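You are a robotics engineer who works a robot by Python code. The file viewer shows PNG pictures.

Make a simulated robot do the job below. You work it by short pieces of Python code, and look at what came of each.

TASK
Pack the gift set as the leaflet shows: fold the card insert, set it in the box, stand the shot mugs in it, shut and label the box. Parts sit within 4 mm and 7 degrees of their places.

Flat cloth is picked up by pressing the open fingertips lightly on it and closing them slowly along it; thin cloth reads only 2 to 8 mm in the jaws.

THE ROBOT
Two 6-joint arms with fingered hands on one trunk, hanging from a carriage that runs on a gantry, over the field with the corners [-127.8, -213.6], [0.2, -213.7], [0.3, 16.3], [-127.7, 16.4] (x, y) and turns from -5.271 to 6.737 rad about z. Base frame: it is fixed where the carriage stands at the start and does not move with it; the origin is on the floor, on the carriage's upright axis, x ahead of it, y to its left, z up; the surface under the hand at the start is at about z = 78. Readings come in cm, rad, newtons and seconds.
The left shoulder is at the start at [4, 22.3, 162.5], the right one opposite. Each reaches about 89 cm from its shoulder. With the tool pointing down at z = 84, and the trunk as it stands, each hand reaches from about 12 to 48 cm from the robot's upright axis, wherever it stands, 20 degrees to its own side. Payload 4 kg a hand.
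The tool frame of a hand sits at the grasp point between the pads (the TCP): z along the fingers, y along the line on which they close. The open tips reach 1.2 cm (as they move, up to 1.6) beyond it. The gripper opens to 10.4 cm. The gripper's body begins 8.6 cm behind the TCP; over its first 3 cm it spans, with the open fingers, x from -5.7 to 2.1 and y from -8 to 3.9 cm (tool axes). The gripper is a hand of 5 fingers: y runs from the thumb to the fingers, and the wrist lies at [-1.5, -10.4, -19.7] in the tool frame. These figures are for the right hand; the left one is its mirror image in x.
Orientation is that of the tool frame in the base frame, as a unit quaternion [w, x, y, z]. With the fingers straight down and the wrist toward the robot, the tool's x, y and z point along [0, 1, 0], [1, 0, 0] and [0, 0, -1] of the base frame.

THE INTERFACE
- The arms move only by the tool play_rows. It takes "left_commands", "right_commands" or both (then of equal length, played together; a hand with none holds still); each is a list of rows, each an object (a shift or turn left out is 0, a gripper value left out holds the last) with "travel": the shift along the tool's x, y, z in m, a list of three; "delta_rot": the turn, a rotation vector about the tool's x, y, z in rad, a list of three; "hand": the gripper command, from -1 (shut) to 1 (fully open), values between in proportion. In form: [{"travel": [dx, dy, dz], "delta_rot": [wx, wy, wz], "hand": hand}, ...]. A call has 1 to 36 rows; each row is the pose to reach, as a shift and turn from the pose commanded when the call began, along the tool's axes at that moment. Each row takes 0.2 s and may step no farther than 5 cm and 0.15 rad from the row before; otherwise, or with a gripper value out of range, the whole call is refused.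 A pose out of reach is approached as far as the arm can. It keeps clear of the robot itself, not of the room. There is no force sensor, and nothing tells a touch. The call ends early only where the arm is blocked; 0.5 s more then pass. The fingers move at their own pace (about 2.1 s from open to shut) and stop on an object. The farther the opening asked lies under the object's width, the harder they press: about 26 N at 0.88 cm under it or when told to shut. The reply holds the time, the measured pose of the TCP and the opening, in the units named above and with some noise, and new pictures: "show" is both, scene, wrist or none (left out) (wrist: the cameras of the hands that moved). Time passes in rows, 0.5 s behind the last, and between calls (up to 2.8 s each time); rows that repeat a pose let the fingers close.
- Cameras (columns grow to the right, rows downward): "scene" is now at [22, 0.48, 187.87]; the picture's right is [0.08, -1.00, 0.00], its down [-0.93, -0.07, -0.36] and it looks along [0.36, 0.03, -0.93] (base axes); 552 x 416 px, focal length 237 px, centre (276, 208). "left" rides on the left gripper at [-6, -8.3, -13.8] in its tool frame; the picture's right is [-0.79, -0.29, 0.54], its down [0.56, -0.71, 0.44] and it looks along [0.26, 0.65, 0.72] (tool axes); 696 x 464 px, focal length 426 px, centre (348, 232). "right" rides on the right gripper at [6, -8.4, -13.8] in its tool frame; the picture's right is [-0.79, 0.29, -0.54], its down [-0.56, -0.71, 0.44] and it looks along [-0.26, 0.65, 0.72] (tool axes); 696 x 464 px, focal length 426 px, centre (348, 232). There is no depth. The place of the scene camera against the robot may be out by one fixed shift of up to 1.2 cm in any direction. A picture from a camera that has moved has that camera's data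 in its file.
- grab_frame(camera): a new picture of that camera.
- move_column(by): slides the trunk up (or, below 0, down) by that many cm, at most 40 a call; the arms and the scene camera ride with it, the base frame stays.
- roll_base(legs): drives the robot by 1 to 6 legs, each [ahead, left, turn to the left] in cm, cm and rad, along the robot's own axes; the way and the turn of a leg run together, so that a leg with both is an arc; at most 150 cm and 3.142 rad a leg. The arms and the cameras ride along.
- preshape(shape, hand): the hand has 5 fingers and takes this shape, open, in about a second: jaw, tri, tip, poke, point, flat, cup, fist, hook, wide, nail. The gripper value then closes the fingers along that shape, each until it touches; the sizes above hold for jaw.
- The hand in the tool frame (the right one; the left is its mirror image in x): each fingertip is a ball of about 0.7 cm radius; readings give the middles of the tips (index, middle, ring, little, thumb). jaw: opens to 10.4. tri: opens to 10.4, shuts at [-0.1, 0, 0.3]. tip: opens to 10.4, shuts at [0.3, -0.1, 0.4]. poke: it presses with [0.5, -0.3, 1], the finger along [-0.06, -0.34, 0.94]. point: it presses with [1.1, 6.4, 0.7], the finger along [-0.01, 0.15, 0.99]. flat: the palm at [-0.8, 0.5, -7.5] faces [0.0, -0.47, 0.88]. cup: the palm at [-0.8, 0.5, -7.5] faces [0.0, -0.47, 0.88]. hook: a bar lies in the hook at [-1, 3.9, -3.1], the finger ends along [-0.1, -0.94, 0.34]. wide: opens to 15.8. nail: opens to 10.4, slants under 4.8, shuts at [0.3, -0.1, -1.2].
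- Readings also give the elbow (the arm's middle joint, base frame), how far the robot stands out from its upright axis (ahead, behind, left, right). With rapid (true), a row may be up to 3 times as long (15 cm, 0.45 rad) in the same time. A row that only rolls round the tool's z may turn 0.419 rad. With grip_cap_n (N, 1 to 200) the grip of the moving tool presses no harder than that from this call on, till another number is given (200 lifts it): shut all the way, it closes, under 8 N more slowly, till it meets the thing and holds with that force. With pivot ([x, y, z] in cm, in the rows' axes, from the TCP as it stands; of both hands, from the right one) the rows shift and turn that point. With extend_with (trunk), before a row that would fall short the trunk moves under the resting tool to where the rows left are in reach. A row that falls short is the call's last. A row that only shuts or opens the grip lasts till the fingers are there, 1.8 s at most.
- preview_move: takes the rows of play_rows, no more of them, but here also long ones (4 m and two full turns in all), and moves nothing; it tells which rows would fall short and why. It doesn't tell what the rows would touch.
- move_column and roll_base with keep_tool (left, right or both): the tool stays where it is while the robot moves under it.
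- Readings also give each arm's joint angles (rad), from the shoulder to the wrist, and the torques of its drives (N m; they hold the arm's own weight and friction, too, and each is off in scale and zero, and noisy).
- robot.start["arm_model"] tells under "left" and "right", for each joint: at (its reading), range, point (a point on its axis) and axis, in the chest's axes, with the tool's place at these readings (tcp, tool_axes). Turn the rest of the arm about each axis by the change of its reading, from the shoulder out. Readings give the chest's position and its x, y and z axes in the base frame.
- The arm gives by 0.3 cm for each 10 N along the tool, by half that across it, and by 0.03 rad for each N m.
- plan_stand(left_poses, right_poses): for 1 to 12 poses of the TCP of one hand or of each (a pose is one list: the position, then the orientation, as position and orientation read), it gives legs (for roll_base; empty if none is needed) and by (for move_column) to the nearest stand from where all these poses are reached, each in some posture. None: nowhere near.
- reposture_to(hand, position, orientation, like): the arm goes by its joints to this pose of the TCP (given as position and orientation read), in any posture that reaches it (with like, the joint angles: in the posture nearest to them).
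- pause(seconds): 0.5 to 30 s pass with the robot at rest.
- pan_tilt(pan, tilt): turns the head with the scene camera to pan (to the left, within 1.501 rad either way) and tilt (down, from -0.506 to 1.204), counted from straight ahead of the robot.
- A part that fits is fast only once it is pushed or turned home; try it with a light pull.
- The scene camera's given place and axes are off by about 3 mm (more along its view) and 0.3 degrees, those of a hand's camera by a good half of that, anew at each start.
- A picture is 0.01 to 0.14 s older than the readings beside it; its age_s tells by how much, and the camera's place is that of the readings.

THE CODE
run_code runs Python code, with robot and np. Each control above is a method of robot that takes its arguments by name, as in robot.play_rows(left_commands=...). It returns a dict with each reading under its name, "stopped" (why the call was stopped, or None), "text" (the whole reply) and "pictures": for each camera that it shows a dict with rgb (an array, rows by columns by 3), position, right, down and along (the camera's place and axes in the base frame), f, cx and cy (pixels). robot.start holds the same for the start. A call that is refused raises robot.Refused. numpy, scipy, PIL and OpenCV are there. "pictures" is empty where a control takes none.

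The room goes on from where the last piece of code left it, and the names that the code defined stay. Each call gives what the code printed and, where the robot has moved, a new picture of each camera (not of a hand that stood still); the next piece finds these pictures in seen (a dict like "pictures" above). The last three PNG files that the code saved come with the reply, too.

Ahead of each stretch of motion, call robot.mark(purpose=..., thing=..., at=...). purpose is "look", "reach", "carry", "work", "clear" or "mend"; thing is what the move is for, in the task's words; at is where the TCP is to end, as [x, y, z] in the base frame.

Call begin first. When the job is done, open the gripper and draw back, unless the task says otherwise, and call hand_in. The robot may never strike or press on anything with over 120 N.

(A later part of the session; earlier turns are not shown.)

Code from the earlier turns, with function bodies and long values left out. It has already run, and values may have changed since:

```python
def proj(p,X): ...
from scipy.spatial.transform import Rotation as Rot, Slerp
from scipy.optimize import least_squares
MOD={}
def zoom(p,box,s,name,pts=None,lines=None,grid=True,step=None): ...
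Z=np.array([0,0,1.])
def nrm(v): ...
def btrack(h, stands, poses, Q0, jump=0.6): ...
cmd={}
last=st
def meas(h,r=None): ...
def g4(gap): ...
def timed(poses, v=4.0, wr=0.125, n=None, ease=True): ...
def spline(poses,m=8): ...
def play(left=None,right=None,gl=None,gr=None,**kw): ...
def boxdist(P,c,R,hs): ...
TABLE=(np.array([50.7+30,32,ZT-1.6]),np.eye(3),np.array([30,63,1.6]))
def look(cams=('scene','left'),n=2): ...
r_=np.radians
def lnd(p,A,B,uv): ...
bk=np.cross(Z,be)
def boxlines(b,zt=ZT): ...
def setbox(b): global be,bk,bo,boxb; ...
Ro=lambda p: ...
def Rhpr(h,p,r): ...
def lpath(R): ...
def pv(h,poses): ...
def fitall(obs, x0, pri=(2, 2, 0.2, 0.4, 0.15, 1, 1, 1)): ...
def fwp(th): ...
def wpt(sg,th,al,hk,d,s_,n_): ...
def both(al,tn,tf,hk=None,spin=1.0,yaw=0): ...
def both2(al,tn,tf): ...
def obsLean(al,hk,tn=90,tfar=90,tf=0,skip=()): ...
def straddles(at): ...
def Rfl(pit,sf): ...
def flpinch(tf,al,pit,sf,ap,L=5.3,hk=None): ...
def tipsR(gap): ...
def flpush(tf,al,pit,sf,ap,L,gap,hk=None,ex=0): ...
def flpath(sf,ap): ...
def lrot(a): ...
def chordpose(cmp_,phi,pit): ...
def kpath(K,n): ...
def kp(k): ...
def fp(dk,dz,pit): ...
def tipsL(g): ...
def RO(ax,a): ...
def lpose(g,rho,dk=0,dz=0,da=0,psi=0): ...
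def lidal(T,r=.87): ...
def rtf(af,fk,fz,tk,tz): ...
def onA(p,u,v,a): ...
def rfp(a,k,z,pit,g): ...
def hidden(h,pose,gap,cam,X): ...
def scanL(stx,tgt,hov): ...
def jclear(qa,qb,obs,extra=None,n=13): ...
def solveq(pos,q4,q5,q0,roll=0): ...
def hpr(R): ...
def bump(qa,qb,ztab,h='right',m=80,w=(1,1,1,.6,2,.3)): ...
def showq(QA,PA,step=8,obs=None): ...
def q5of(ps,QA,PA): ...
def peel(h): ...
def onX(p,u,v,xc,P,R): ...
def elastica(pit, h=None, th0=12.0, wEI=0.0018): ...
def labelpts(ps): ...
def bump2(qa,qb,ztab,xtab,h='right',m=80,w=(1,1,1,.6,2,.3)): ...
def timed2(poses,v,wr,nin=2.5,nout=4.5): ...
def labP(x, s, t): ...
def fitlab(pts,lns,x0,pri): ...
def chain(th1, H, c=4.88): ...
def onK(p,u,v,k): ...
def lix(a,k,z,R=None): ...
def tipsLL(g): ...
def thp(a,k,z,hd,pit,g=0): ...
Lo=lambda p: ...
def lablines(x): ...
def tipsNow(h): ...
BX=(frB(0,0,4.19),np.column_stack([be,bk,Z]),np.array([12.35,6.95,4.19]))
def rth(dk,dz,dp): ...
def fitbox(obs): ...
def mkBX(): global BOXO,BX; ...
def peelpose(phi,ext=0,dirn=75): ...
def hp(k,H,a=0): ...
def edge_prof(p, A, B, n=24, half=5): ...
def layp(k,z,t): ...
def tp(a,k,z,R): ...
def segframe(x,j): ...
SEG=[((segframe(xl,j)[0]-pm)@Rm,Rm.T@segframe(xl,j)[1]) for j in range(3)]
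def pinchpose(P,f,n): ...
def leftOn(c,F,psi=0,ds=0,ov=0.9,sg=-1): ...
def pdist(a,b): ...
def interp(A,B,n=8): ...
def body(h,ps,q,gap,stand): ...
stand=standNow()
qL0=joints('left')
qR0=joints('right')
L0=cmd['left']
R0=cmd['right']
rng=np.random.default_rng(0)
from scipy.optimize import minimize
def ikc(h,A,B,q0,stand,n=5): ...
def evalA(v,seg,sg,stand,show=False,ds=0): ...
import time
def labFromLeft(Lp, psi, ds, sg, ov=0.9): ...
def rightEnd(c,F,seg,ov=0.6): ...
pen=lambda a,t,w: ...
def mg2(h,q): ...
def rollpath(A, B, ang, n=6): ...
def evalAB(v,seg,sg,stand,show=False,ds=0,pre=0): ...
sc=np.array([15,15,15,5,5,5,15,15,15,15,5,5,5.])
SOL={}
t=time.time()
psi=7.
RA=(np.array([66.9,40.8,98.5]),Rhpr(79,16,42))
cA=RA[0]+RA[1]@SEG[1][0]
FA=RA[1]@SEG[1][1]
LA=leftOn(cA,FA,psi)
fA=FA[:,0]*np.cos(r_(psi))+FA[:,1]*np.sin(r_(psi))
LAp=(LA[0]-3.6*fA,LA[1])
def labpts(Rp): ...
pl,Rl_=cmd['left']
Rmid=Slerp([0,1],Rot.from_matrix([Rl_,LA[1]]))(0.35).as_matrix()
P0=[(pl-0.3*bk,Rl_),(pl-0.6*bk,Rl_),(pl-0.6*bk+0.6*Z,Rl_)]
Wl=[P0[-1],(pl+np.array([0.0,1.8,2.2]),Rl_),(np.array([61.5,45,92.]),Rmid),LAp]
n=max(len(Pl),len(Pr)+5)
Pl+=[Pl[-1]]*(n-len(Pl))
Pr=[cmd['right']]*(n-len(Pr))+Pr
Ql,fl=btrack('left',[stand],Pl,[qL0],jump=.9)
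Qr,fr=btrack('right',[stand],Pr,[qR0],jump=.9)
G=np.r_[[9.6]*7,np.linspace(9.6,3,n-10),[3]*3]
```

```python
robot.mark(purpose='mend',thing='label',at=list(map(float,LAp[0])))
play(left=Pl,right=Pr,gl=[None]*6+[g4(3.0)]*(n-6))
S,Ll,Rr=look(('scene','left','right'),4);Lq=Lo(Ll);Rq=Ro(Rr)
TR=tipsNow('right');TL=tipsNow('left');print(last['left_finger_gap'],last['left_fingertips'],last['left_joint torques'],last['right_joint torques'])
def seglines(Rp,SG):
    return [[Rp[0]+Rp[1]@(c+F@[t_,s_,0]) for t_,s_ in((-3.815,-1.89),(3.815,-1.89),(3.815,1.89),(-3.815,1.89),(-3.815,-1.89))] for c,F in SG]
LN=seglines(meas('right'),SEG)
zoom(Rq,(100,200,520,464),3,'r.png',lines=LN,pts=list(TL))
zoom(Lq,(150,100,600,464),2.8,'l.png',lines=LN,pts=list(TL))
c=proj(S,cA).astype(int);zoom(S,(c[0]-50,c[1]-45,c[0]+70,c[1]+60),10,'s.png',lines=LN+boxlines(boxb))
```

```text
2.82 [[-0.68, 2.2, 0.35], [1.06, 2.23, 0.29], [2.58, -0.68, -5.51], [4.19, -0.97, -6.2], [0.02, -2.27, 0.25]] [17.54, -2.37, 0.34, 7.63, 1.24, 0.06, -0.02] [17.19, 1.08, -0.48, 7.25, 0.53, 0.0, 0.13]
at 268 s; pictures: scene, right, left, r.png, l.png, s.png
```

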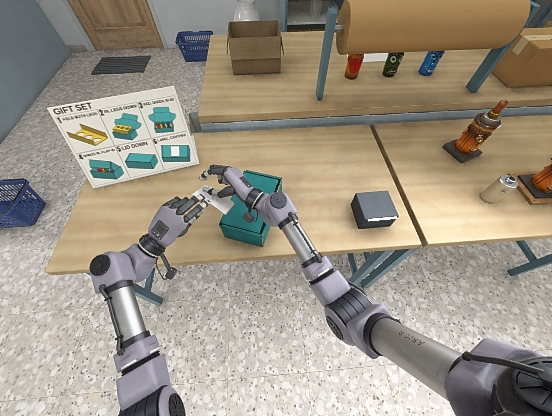

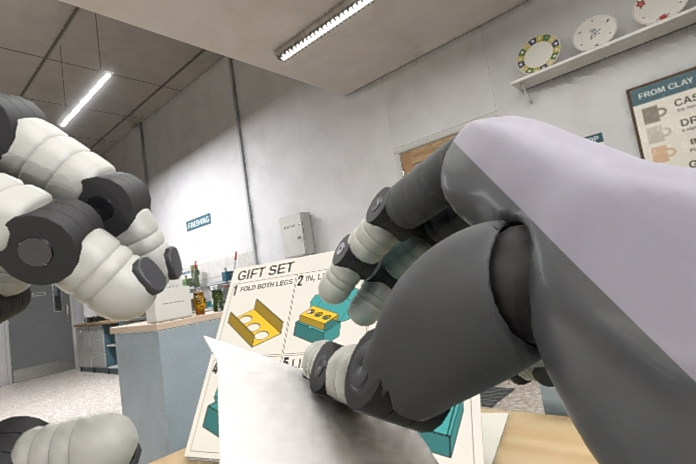

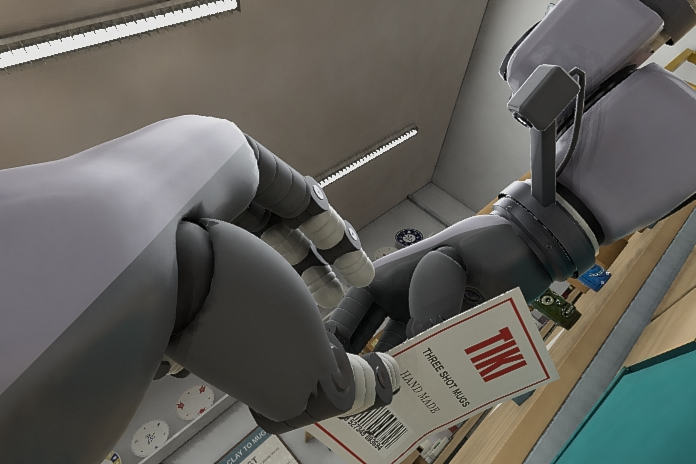

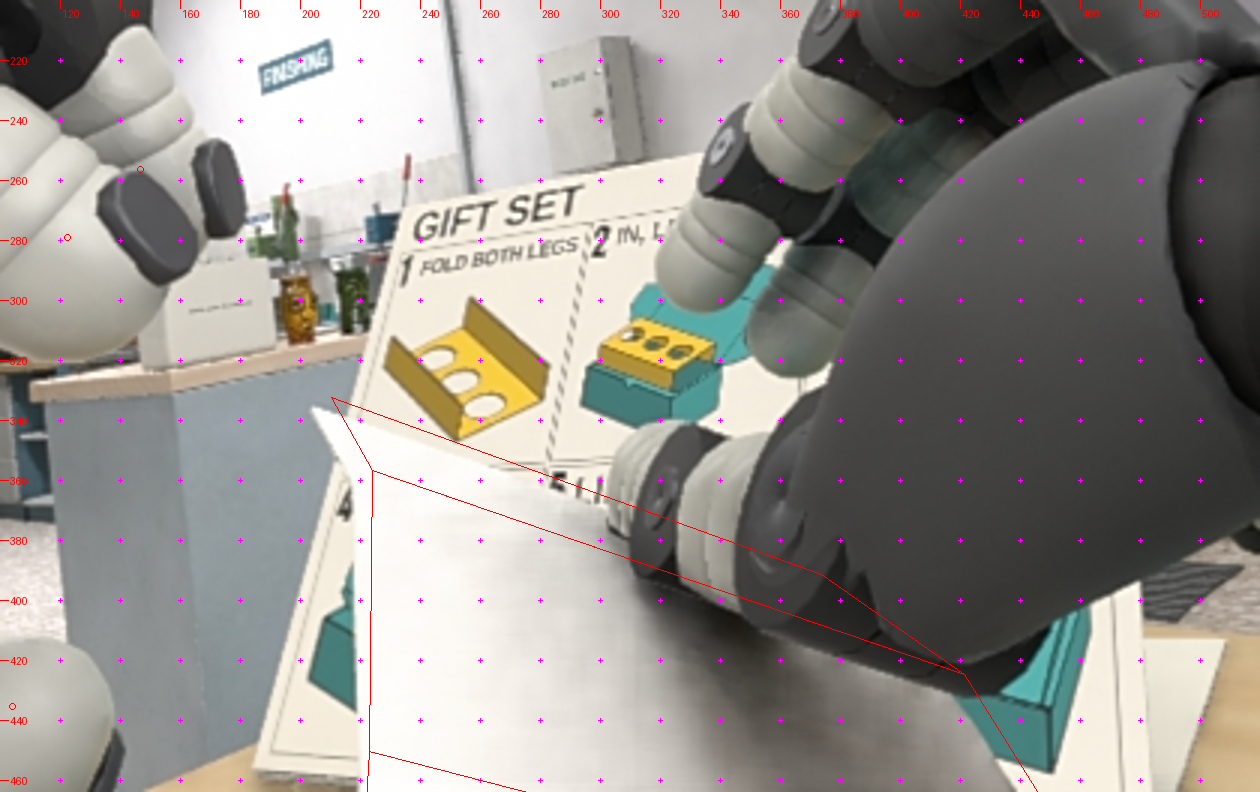

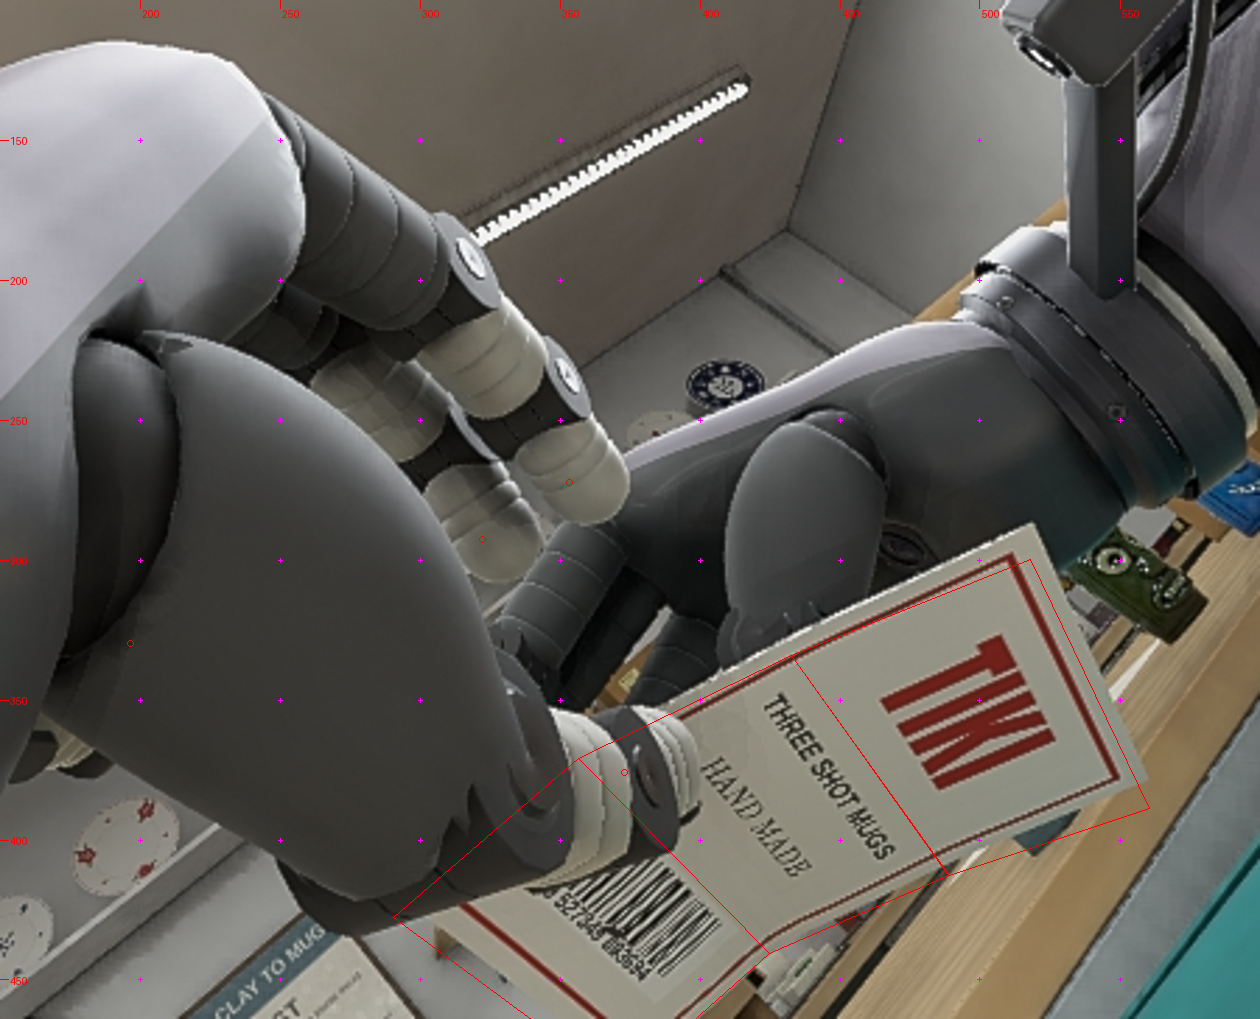

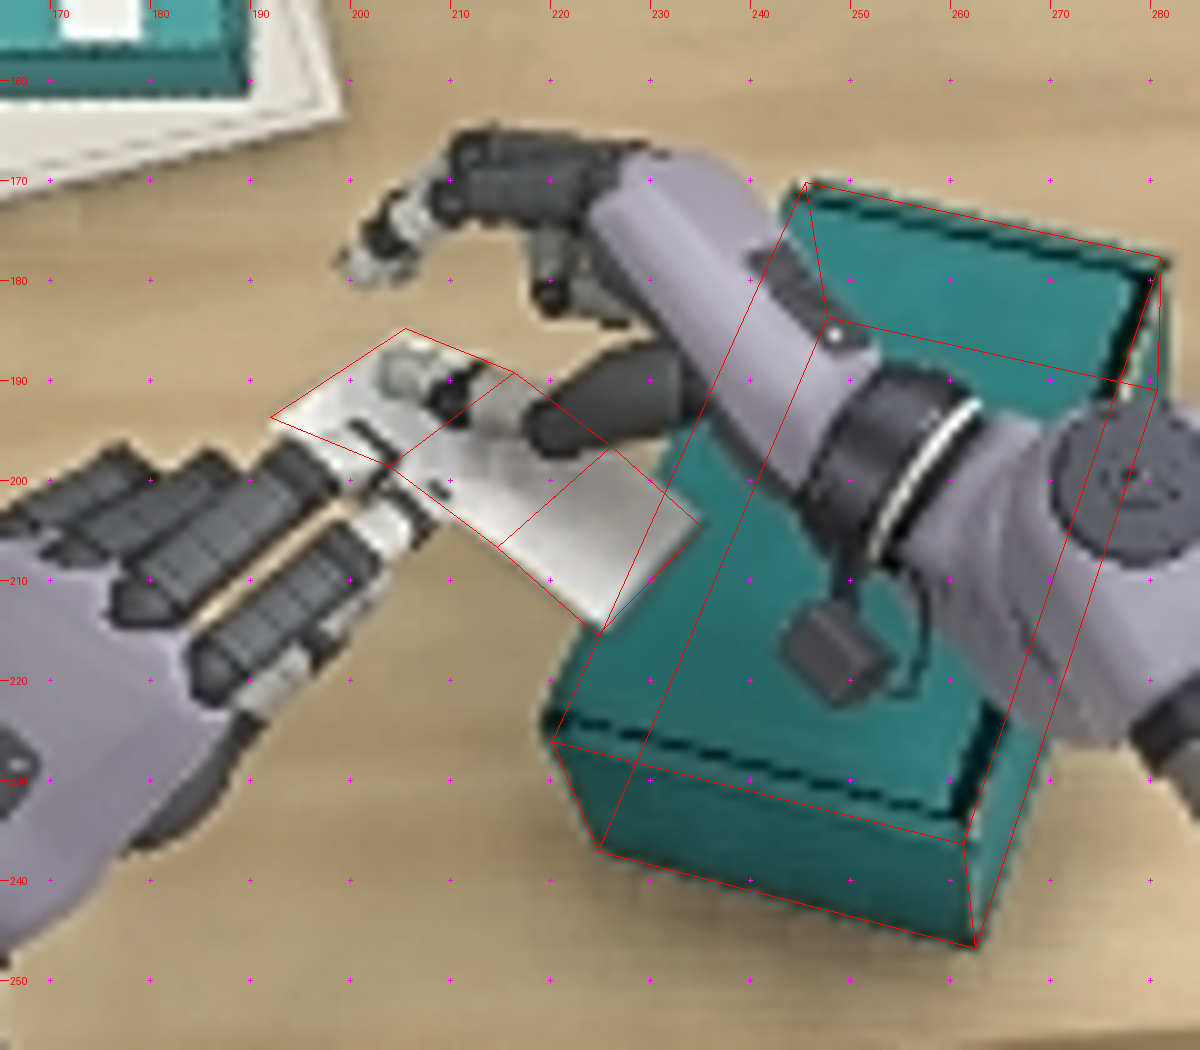

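```python
def LP(y,s,t):
    # y: pinched-edge centre (base), rotvec of first segment frame (et,es,en), bends b1,b2 (toward print side +)
    F=Rot.from_rotvec(y[3:6]).as_matrix();v=np.array([t*3.815,0,0.]);rem=s*11.35;th=0
    for b in(0,y[6],y[7]):
        th+=b;l=min(rem,11.35/3);rem-=l;v=v+l*np.array([0,np.cos(th),np.sin(th)])
    return y[:3]+F@v
def LF(y,j):
    s0=(j+.5)/3;c=LP(y,s0,0);es=nrm(LP(y,s0+.1,0)-LP(y,s0-.1,0));et=nrm(LP(y,s0,1)-LP(y,s0,-1));return c,np.column_stack([et,es,np.cross(et,es)])
def LL(y):return [[LP(y,s,-1) for s in(0,1/3,2/3,1)]+[LP(y,s,1) for s in(1,2/3,1/3,0)]+[LP(y,0,-1)]]+[[LP(y,s,-1),LP(y,s,1)] for s in(1/3,2/3)]
def fitL(pts,lns,y0,pri=(1,1,1,.3,.3,.3,.3,.3)):
    def res(y):
        r=[]
        for c,st_,uv in pts:r+=list((proj(c,LP(y,*st_))-np.array(uv))/(.6 if c['f']<300 else 2))
        for c,s0,s1,uv in lns:r.append(lnd(c,LP(y,*s0),LP(y,*s1),np.array(uv,float))/(.6 if c['f']<300 else 2))
        return np.r_[r,(y-y0)/np.array(pri)]
    s=least_squares(res,np.array(y0,float),loss='soft_l1');print('res',np.round(s.fun[:-8],1),'bends',np.degrees(s.x[6:]),'shift',s.x[:3]-y0[:3]);return s.x
pm,Rm=meas('right');F1=Rm@SEG[0][1];y0=np.r_[pm+Rm@SEG[0][0]-1.89*F1[:,1],Rot.from_matrix(F1).as_rotvec(),r_(18),r_(5)]
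pts=[(Rq,(0,-1),(203.5,335)),(Lq,(1,-1),(518.5,286.5)),(Lq,(1,1),(560,378)),(S,(1,-1),(225.3,214.7)),(S,(0,-1),(192.5,193.7)),(S,(0,1),(205.5,185))]
lns=[(Rq,(0,-1),(0,1),(260,355)),(Rq,(1/3,-1),(2/3,-1),(218.5,390)),(Rq,(1/3,-1),(2/3,-1),(219.5,445)),(Rq,(1/3,1),(2/3,1),(418,433)),(Rq,(1/3,1),(2/3,1),(437,462)),
     (Lq,(1/3,-1),(2/3,-1),(400,344)),(Lq,(2/3,-1),(1,-1),(470,307)),(Lq,(2/3,1),(1,1),(520,395)),(Lq,(1/3,1),(2/3,1),(450,428)),(Lq,(0,1),(1/3,1),(400,461)),(Lq,(0,-1),(0,1),(306,429))]
yl_=fitL(pts,lns,y0)
cA2,FA2=LF(yl_,1);LA2=leftOn(cA2,FA2,psi,ov=1.0);print(LA2[0]-LA[0],hpr(LA2[1]),np.degrees(Rot.from_matrix(LA2[1]@LA[1].T).magnitude()))
print('left tips in seg frame',[(np.round((x-cA2)@FA2,2)) for x in TL[[0,1,4]]])
print('meas-cmd',meas('left')[0]-cmd['left'][0],meas('right')[0]-cmd['right'][0])
zoom(Rq,(100,200,520,464),3,'r.png',lines=LL(yl_),pts=list(TL))
zoom(Lq,(150,100,600,464),2.8,'l.png',lines=LL(yl_),pts=list(TL))
c1,F1=LF(yl_,0);print('right thumb in seg1',(TR[4]-c1)@F1)
```

```text
res [ 0.1 -0.9 -0.2 -0.5  0.1  0.2  1.6  1.  -0.3  1.6  0.1  1.3  0.4 -0.5  0.1  0.2  1.  -0.  -0.5 -0.  -0.2 -0.9 -1.3] bends [12.92  5.25] shift [-0.36 -0.09  0.01]
[-0.29 -0.27  0.01] [-33.  19.  16.] 4.677190692741049
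left tips in seg frame [array([-7.  ,  0.04, -1.92]), array([-6.78, -1.67, -2.1 ]), array([-5.69, -0.88,  2.31])]
meas-cmd [-0.32  0.03  0.06] [-0.07 -0.01 -0.01]
right thumb in seg1 [ 0.3  -0.36 -0.95]
at 268 s; pictures: r.png, l.png
```

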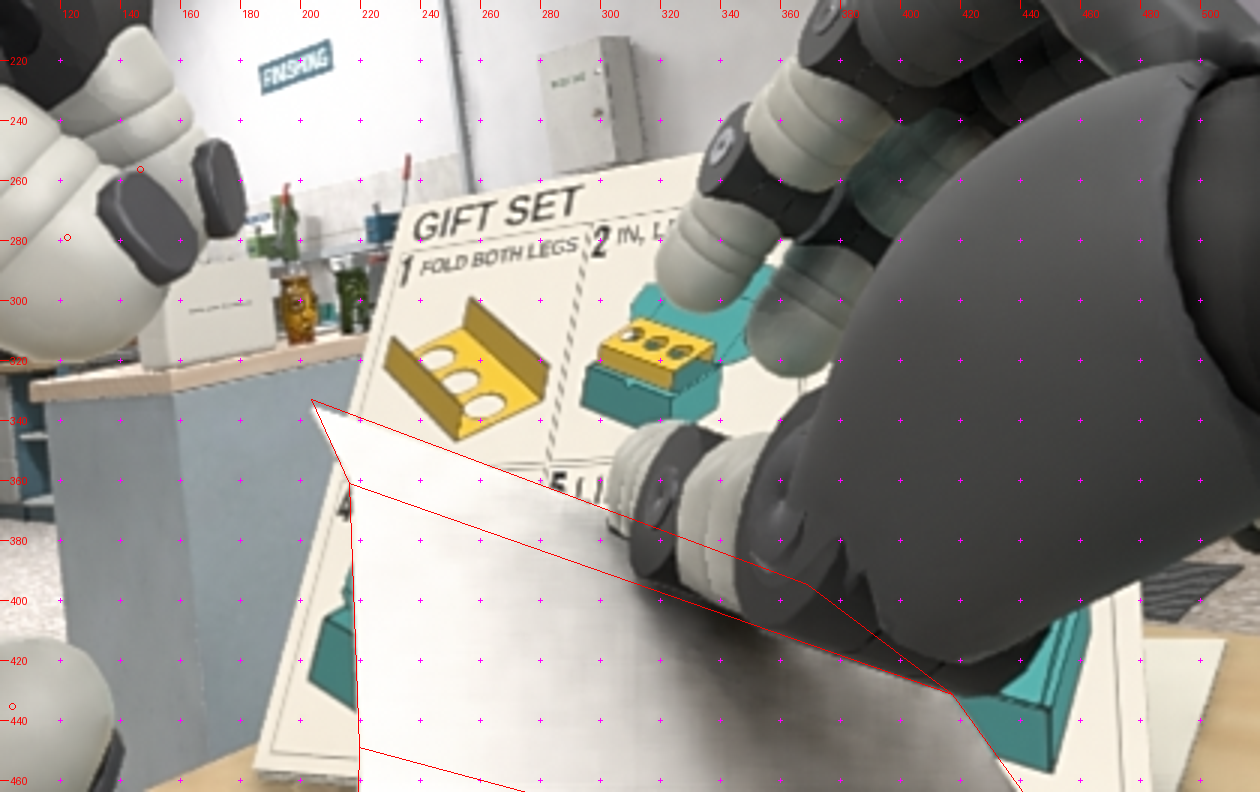

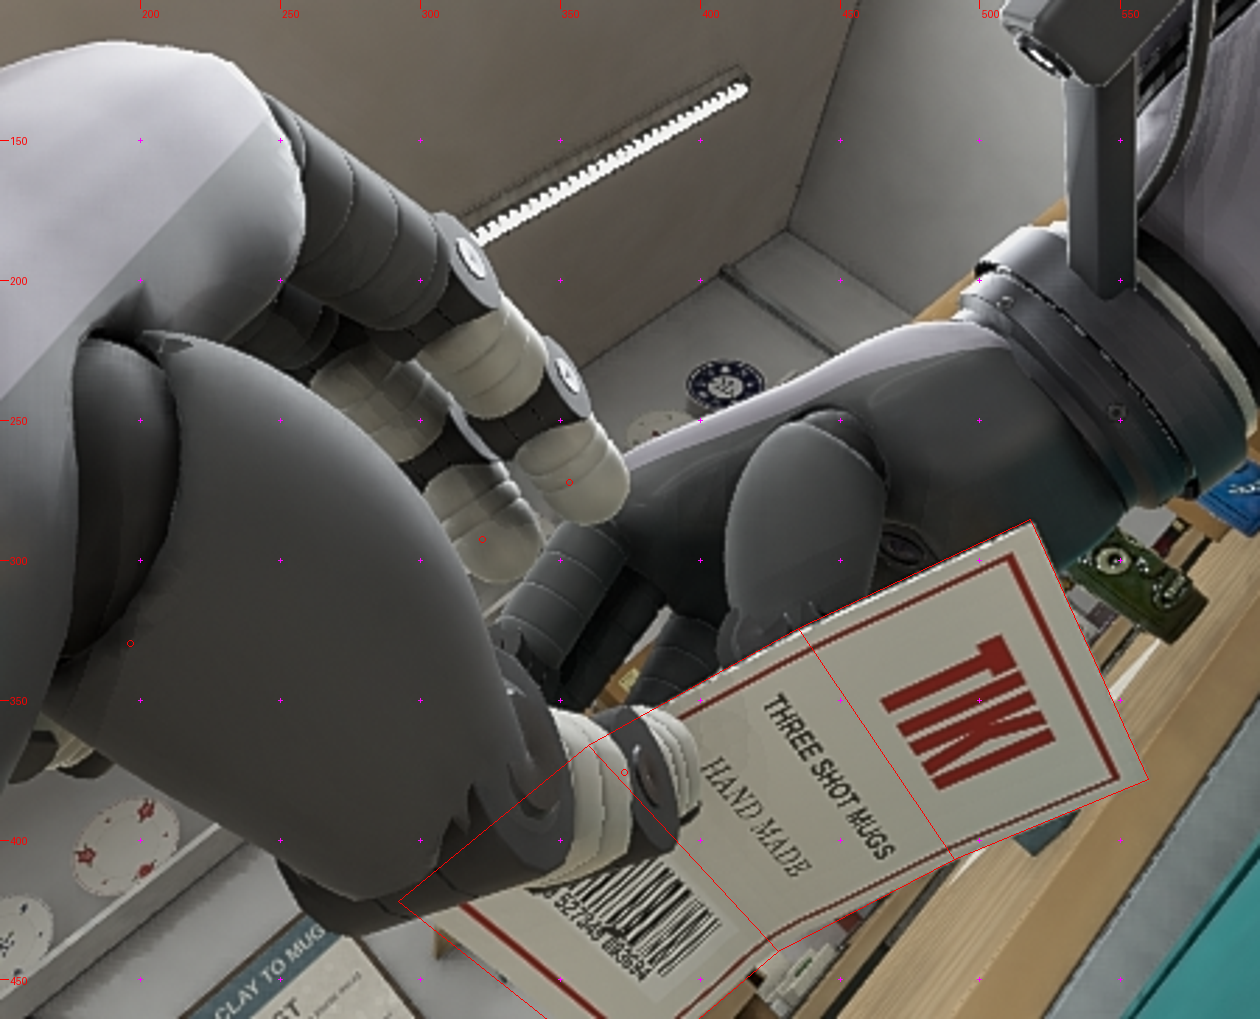

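```python
LA3=(LA2[0]+np.array([0.25,0,-0.05]),LA2[1])
P=timed2([cmd['left'],LA3],1.0,0.1,2,2.5);print(len(P))
robot.mark(purpose='mend',thing='label',at=list(map(float,LA3[0])))
play(left=P)
TL=tipsNow('left');print('left tips in seg frame',[(np.round((x-cA2)@FA2,2)) for x in TL[[0,1,4]]])
tl=[(x-cA2)@FA2 for x in TL[[0,1,4]]];mid=((tl[0]+tl[1])/2+tl[2])/2;print(mid)
if abs(mid[2])<0.5 and -3.2<mid[0]<-2.2 and abs(mid[1])<0.6:
    play(left=[cmd['left']],gl=-1)
S,Ll,Rr=look(('scene','left','right'),3);Lq=Lo(Ll);Rq=Ro(Rr)
TR=tipsNow('right');TL=tipsNow('left');print(last['left_finger_gap'],last['left_fingertips'],last['left_joint torques'],last['right_joint torques'])
print('left tips in seg frame',[(np.round((x-cA2)@FA2,2)) for x in TL[[0,1,4]]])
zoom(Rq,(100,200,520,464),3,'r.png',lines=LL(yl_),pts=list(TL))
zoom(Lq,(150,100,600,464),2.8,'l.png',lines=LL(yl_),pts=list(TL))
```

```text
6
left tips in seg frame [array([-3.3 ,  0.53, -2.15]), array([-3.11, -1.09, -2.22]), array([-2.07, -0.01,  2.23])]
[-2.64 -0.15  0.02]
0.01 [[-0.67, 0.26, 0.41], [0.97, 0.36, 0.3], [2.56, -0.75, -5.58], [4.21, -0.85, -6.43], [0.01, -0.75, 0.28]] [18.2, -3.78, 0.31, 7.73, 1.31, -0.16, -0.03] [17.19, 1.05, -0.72, 7.13, 0.32, 0.25, 0.12]
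left tips in seg frame [array([-2.82,  0.57, -0.32]), array([-2.73, -1.09, -0.31]), array([-2.56, -0.01,  0.64])]
at 271 s; pictures: scene, left, r.png, l.png
```

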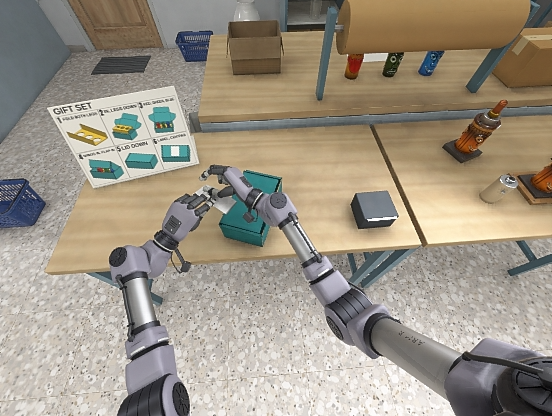

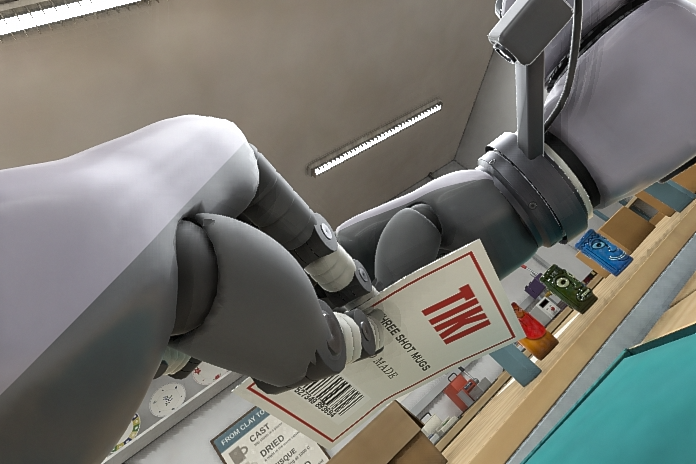

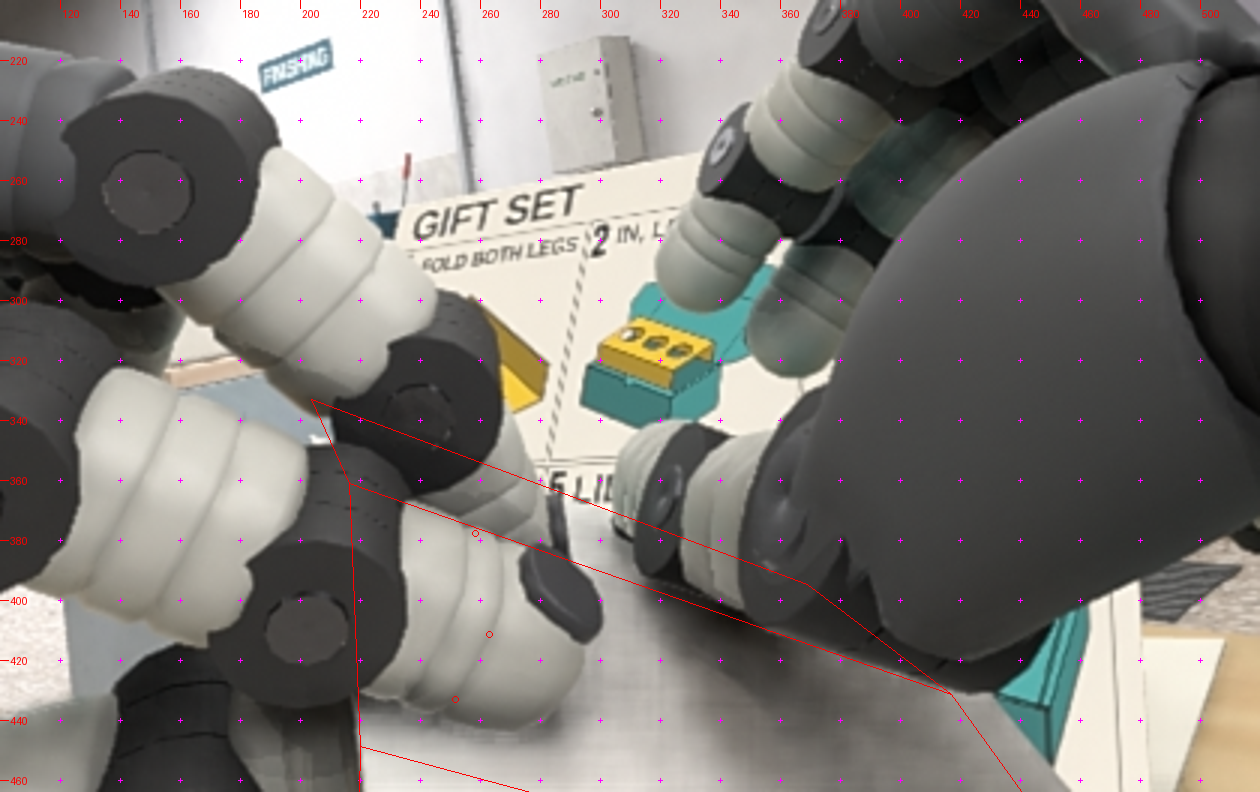

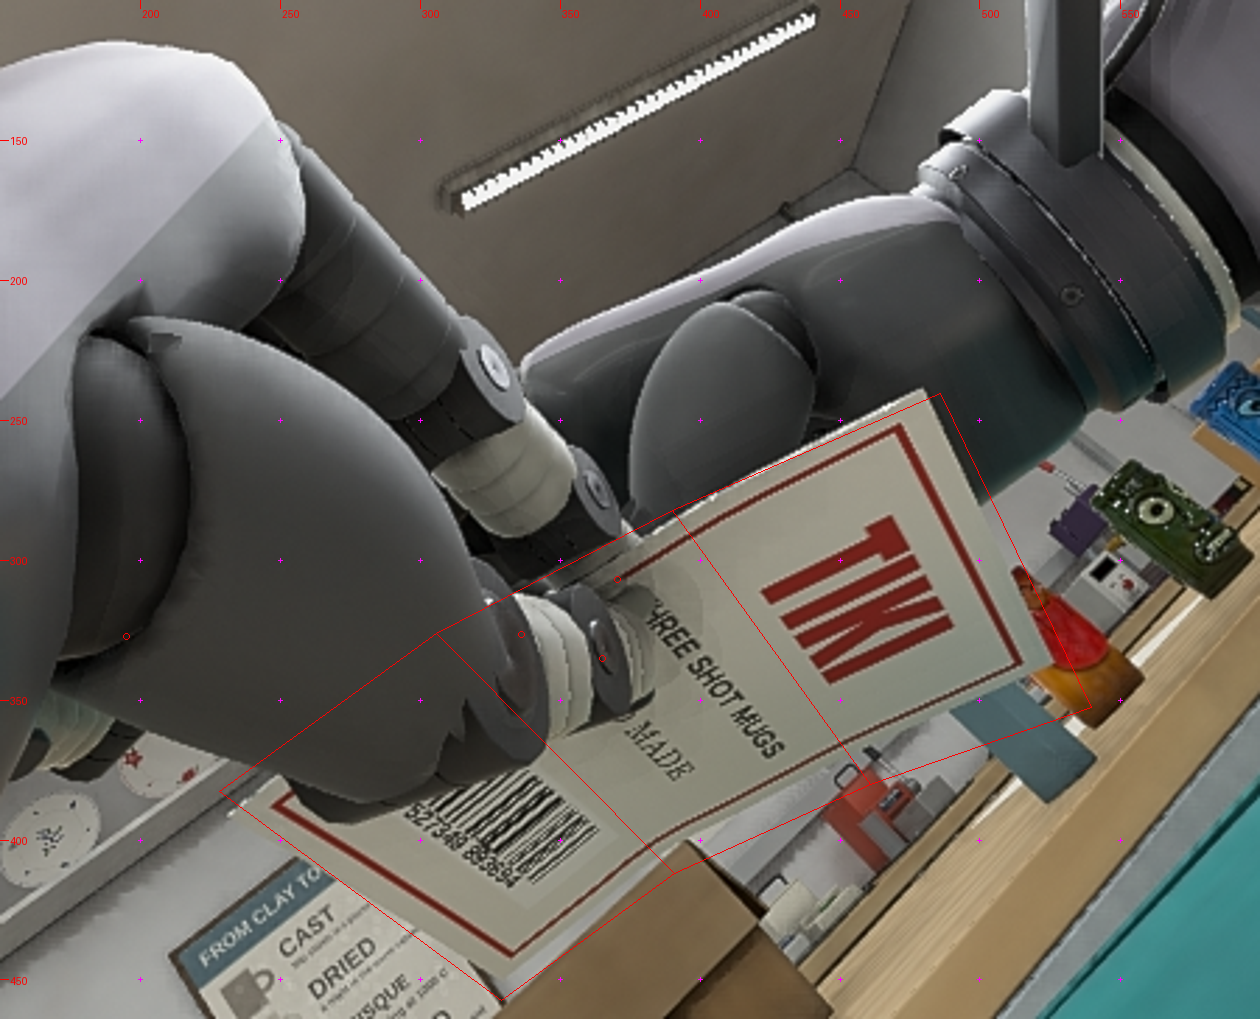

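```python
c1,F1=LF(yl_,0);p,R=cmd['right']
def status():
    print('R dev',np.round((meas('right')[0]-cmd['right'][0]),2),'L dev',np.round((meas('left')[0]-cmd['left'][0]),2),'thumb',last['right_fingertips'][4],'Ltips',np.array(last['left_fingertips'])[[0,1,4]].tolist())
    print('  tq L',last['left_joint torques'],'R',last['right_joint torques'])
status()
dirn=nrm(-F1[:,2]-0.25*F1[:,1]+0.15*F1[:,0]);p1=p+1.3*dirn
robot.mark(purpose='mend',thing='label',at=list(map(float,p1)))
play(right=timed([(p,R),(p1,R)],n=4));status()
S,Ll,Rr=look(('scene','left','right'),3);Lq=Lo(Ll);Rq=Ro(Rr)
TR=tipsNow('right');TL=tipsNow('left')
zoom(Rq,(100,200,520,464),3,'r.png',lines=LL(yl_),pts=list(TL))
zoom(Lq,(150,100,600,464),2.8,'l.png',lines=LL(yl_),pts=list(TR))
zoom(S,(180,160,250,225),14,'s.png',lines=LL(yl_))
```

```text
R dev [-0.1  -0.04  0.02] L dev [-0.08  0.13 -0.12] thumb [-0.01, -1.58, 0.29] Ltips [[-0.67, 0.26, 0.41], [0.97, 0.36, 0.3], [0.01, -0.75, 0.28]]
  tq L [18.2, -3.78, 0.31, 7.73, 1.31, -0.16, -0.03] R [17.19, 1.05, -0.72, 7.13, 0.32, 0.25, 0.12]
R dev [-0.15 -0.06  0.16] L dev [-0.09  0.14 -0.1 ] thumb [-0.01, -1.53, 0.23] Ltips [[-0.67, 0.26, 0.41], [0.97, 0.36, 0.3], [0.01, -0.56, 0.21]]
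  tq L [17.67, -3.33, 0.37, 7.83, 1.19, -0.07, 0.01] R [17.66, 0.61, -0.53, 7.06, 0.45, 0.12, 0.19]
at 272 s; pictures: scene, right, r.png, l.png, s.png
```

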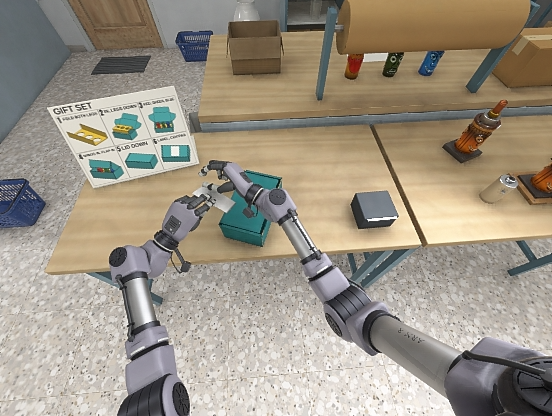

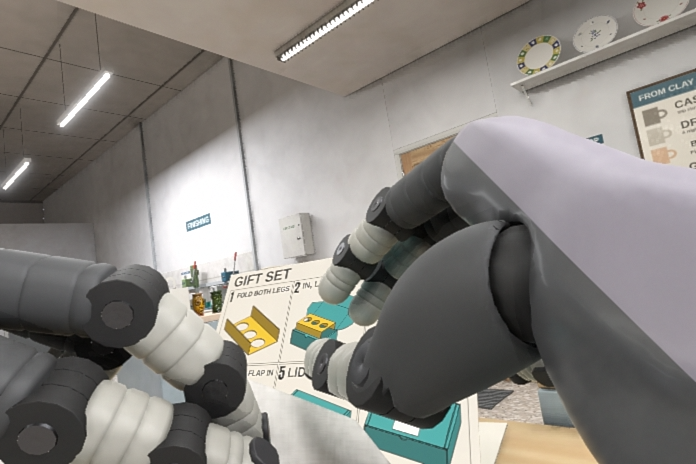

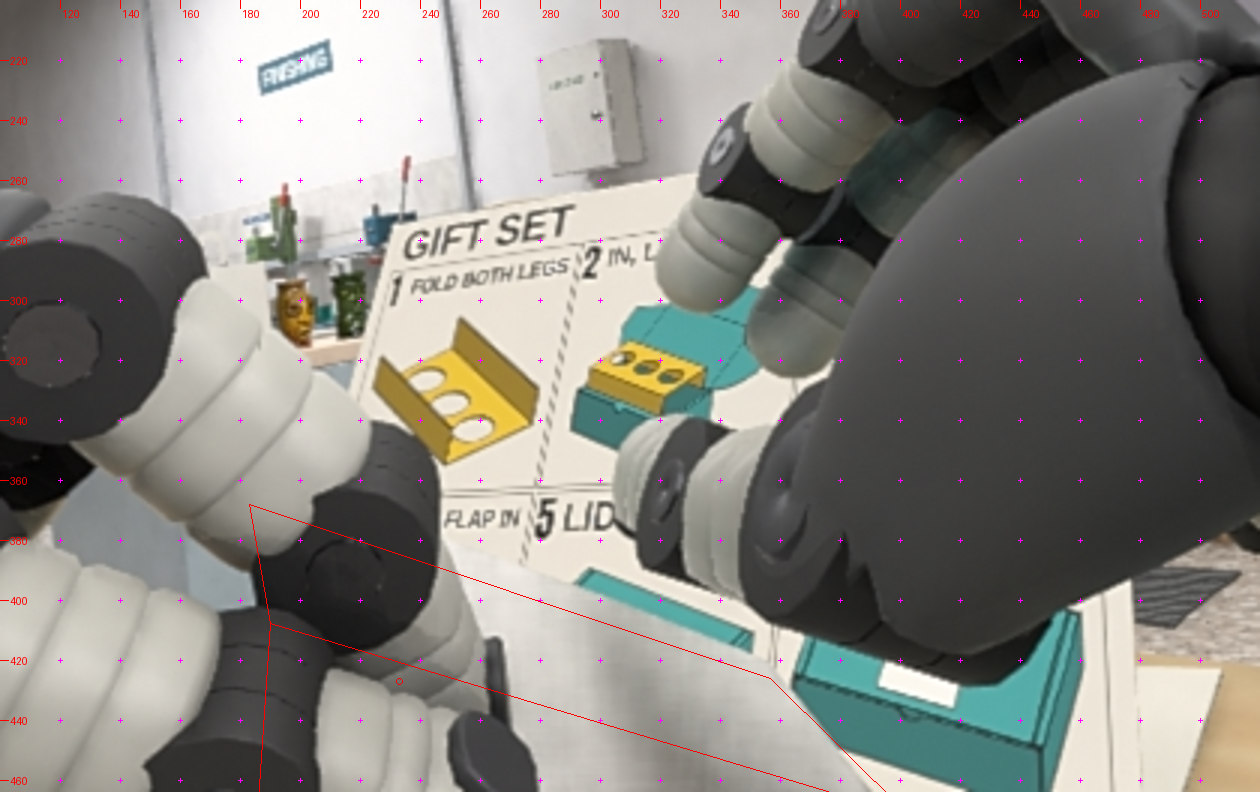

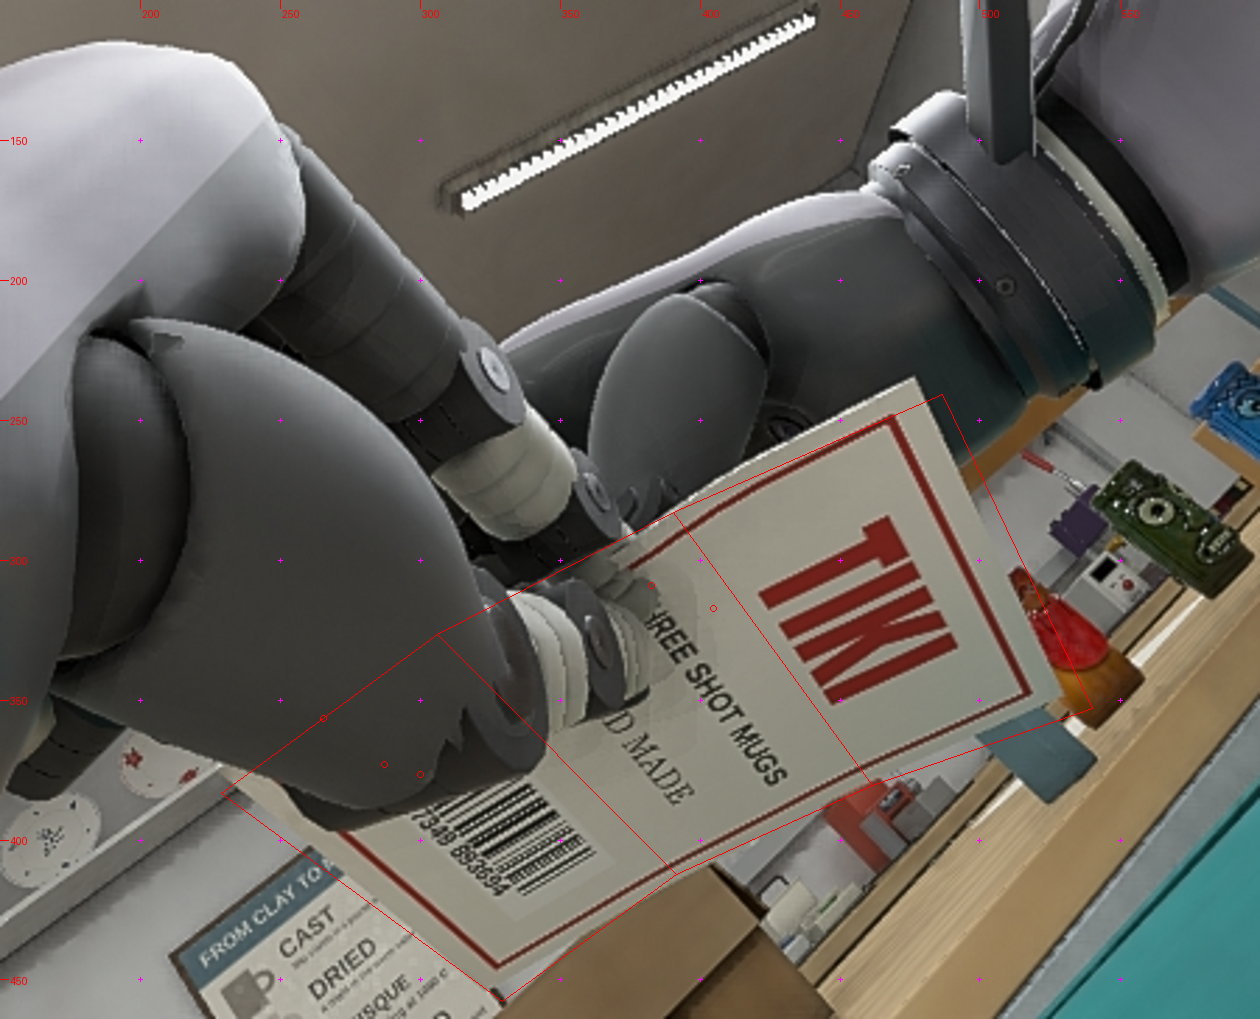

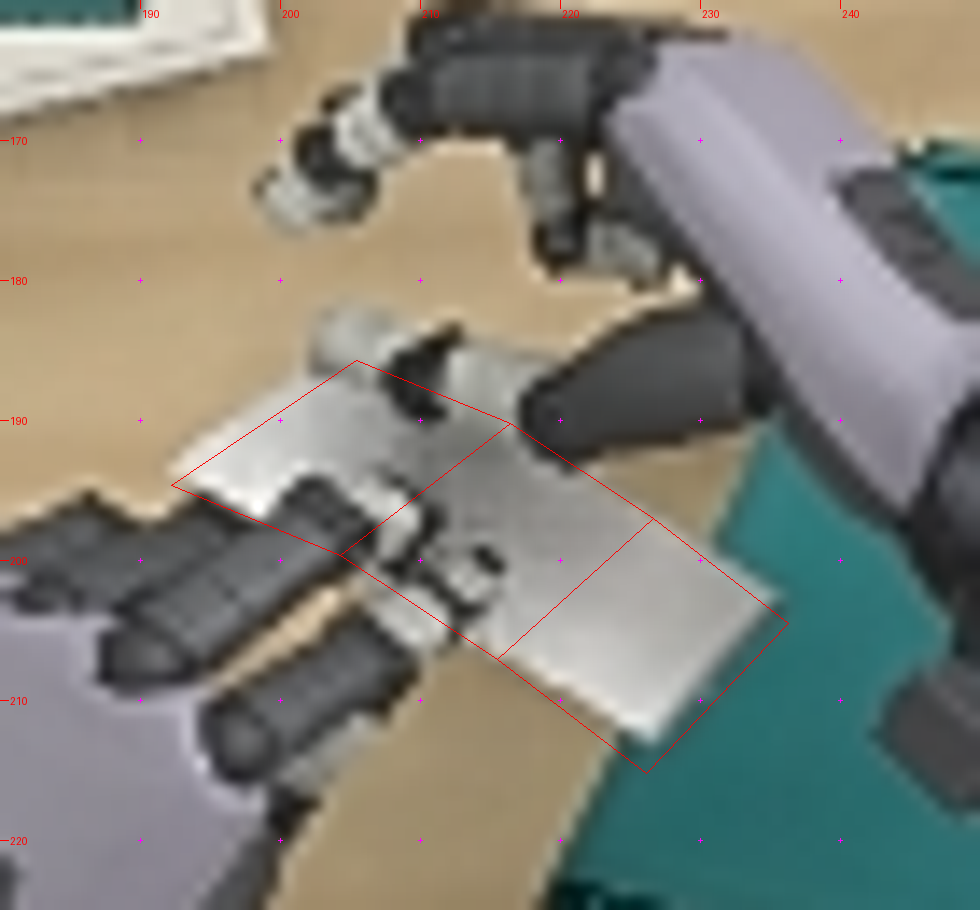

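```python
pts=[(Lq,(1,-1),(477,234.5)),(Lq,(1,1),(530,349)),(Lq,(0,1),(329,459)),(S,(1,-1),(226.3,213.3)),(S,(1,1),(236,202.5)),(S,(0,-1),(192.3,193.5))]
lns=[(Lq,(1/3,-1),(2/3,-1),(375,289)),(Lq,(2/3,-1),(1,-1),(440,253)),(Lq,(2/3,1),(1,1),(490,367)),(Lq,(1/3,1),(2/3,1),(420,399)),(Lq,(0,1),(1/3,1),(360,434)),(Lq,(0,-1),(0,1),(260,402)),
     (Rq,(0,-1),(0,1),(260,384)),(Rq,(0,-1),(0,1),(340,417)),(Rq,(0,1),(1/3,1),(385,460))]
y2=fitL(pts,lns,yl_,pri=(1,1,1,.3,.3,.3,.3,.3))
zoom(Rq,(100,200,520,464),3,'r.png',lines=LL(y2),pts=list(TL))
zoom(Lq,(150,100,600,464),2.8,'l.png',lines=LL(y2),pts=list(TL))
c2,F2=LF(y2,1);print('left tips in seg frame',[(np.round((x-c2)@F2,2)) for x in TL[[0,1,4]]])
pL,RL_=meas('left');SL=((c2-pL)@RL_,RL_.T@F2);print(SL)
I=leftOn(np.zeros(3),np.eye(3),7,0,1.0,-1);print('nominal',-I[0]@I[1],I[1].T)
```

```text
res [-0.1 -0.1  1.  -0.2 -2.2 -0.4  1.  -0.2  0.8  0.9 -0.4  0.   0.8 -0.  -0.1 -1.  -0.7 -1.5 -0.7  0.7  1.2] bends [5.02 3.97] shift [0.15 0.09 0.23]
left tips in seg frame [array([-2.88,  0.74, -0.13]), array([-2.79, -0.92, -0.23]), array([-2.65,  0.06,  0.71])]
(array([ 0.36, -0.59,  2.93]), array([[ 0.13, -0.99, -0.07],
       [-0.3 ,  0.03, -0.95],
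       [ 0.95,  0.15, -0.29]]))
nominal [ 0.34 -0.81  2.99] [[ 0.12 -0.99  0.  ]
 [-0.27 -0.03 -0.96]
 [ 0.96  0.12 -0.27]]
at 272 s; pictures: r.png, l.png
```

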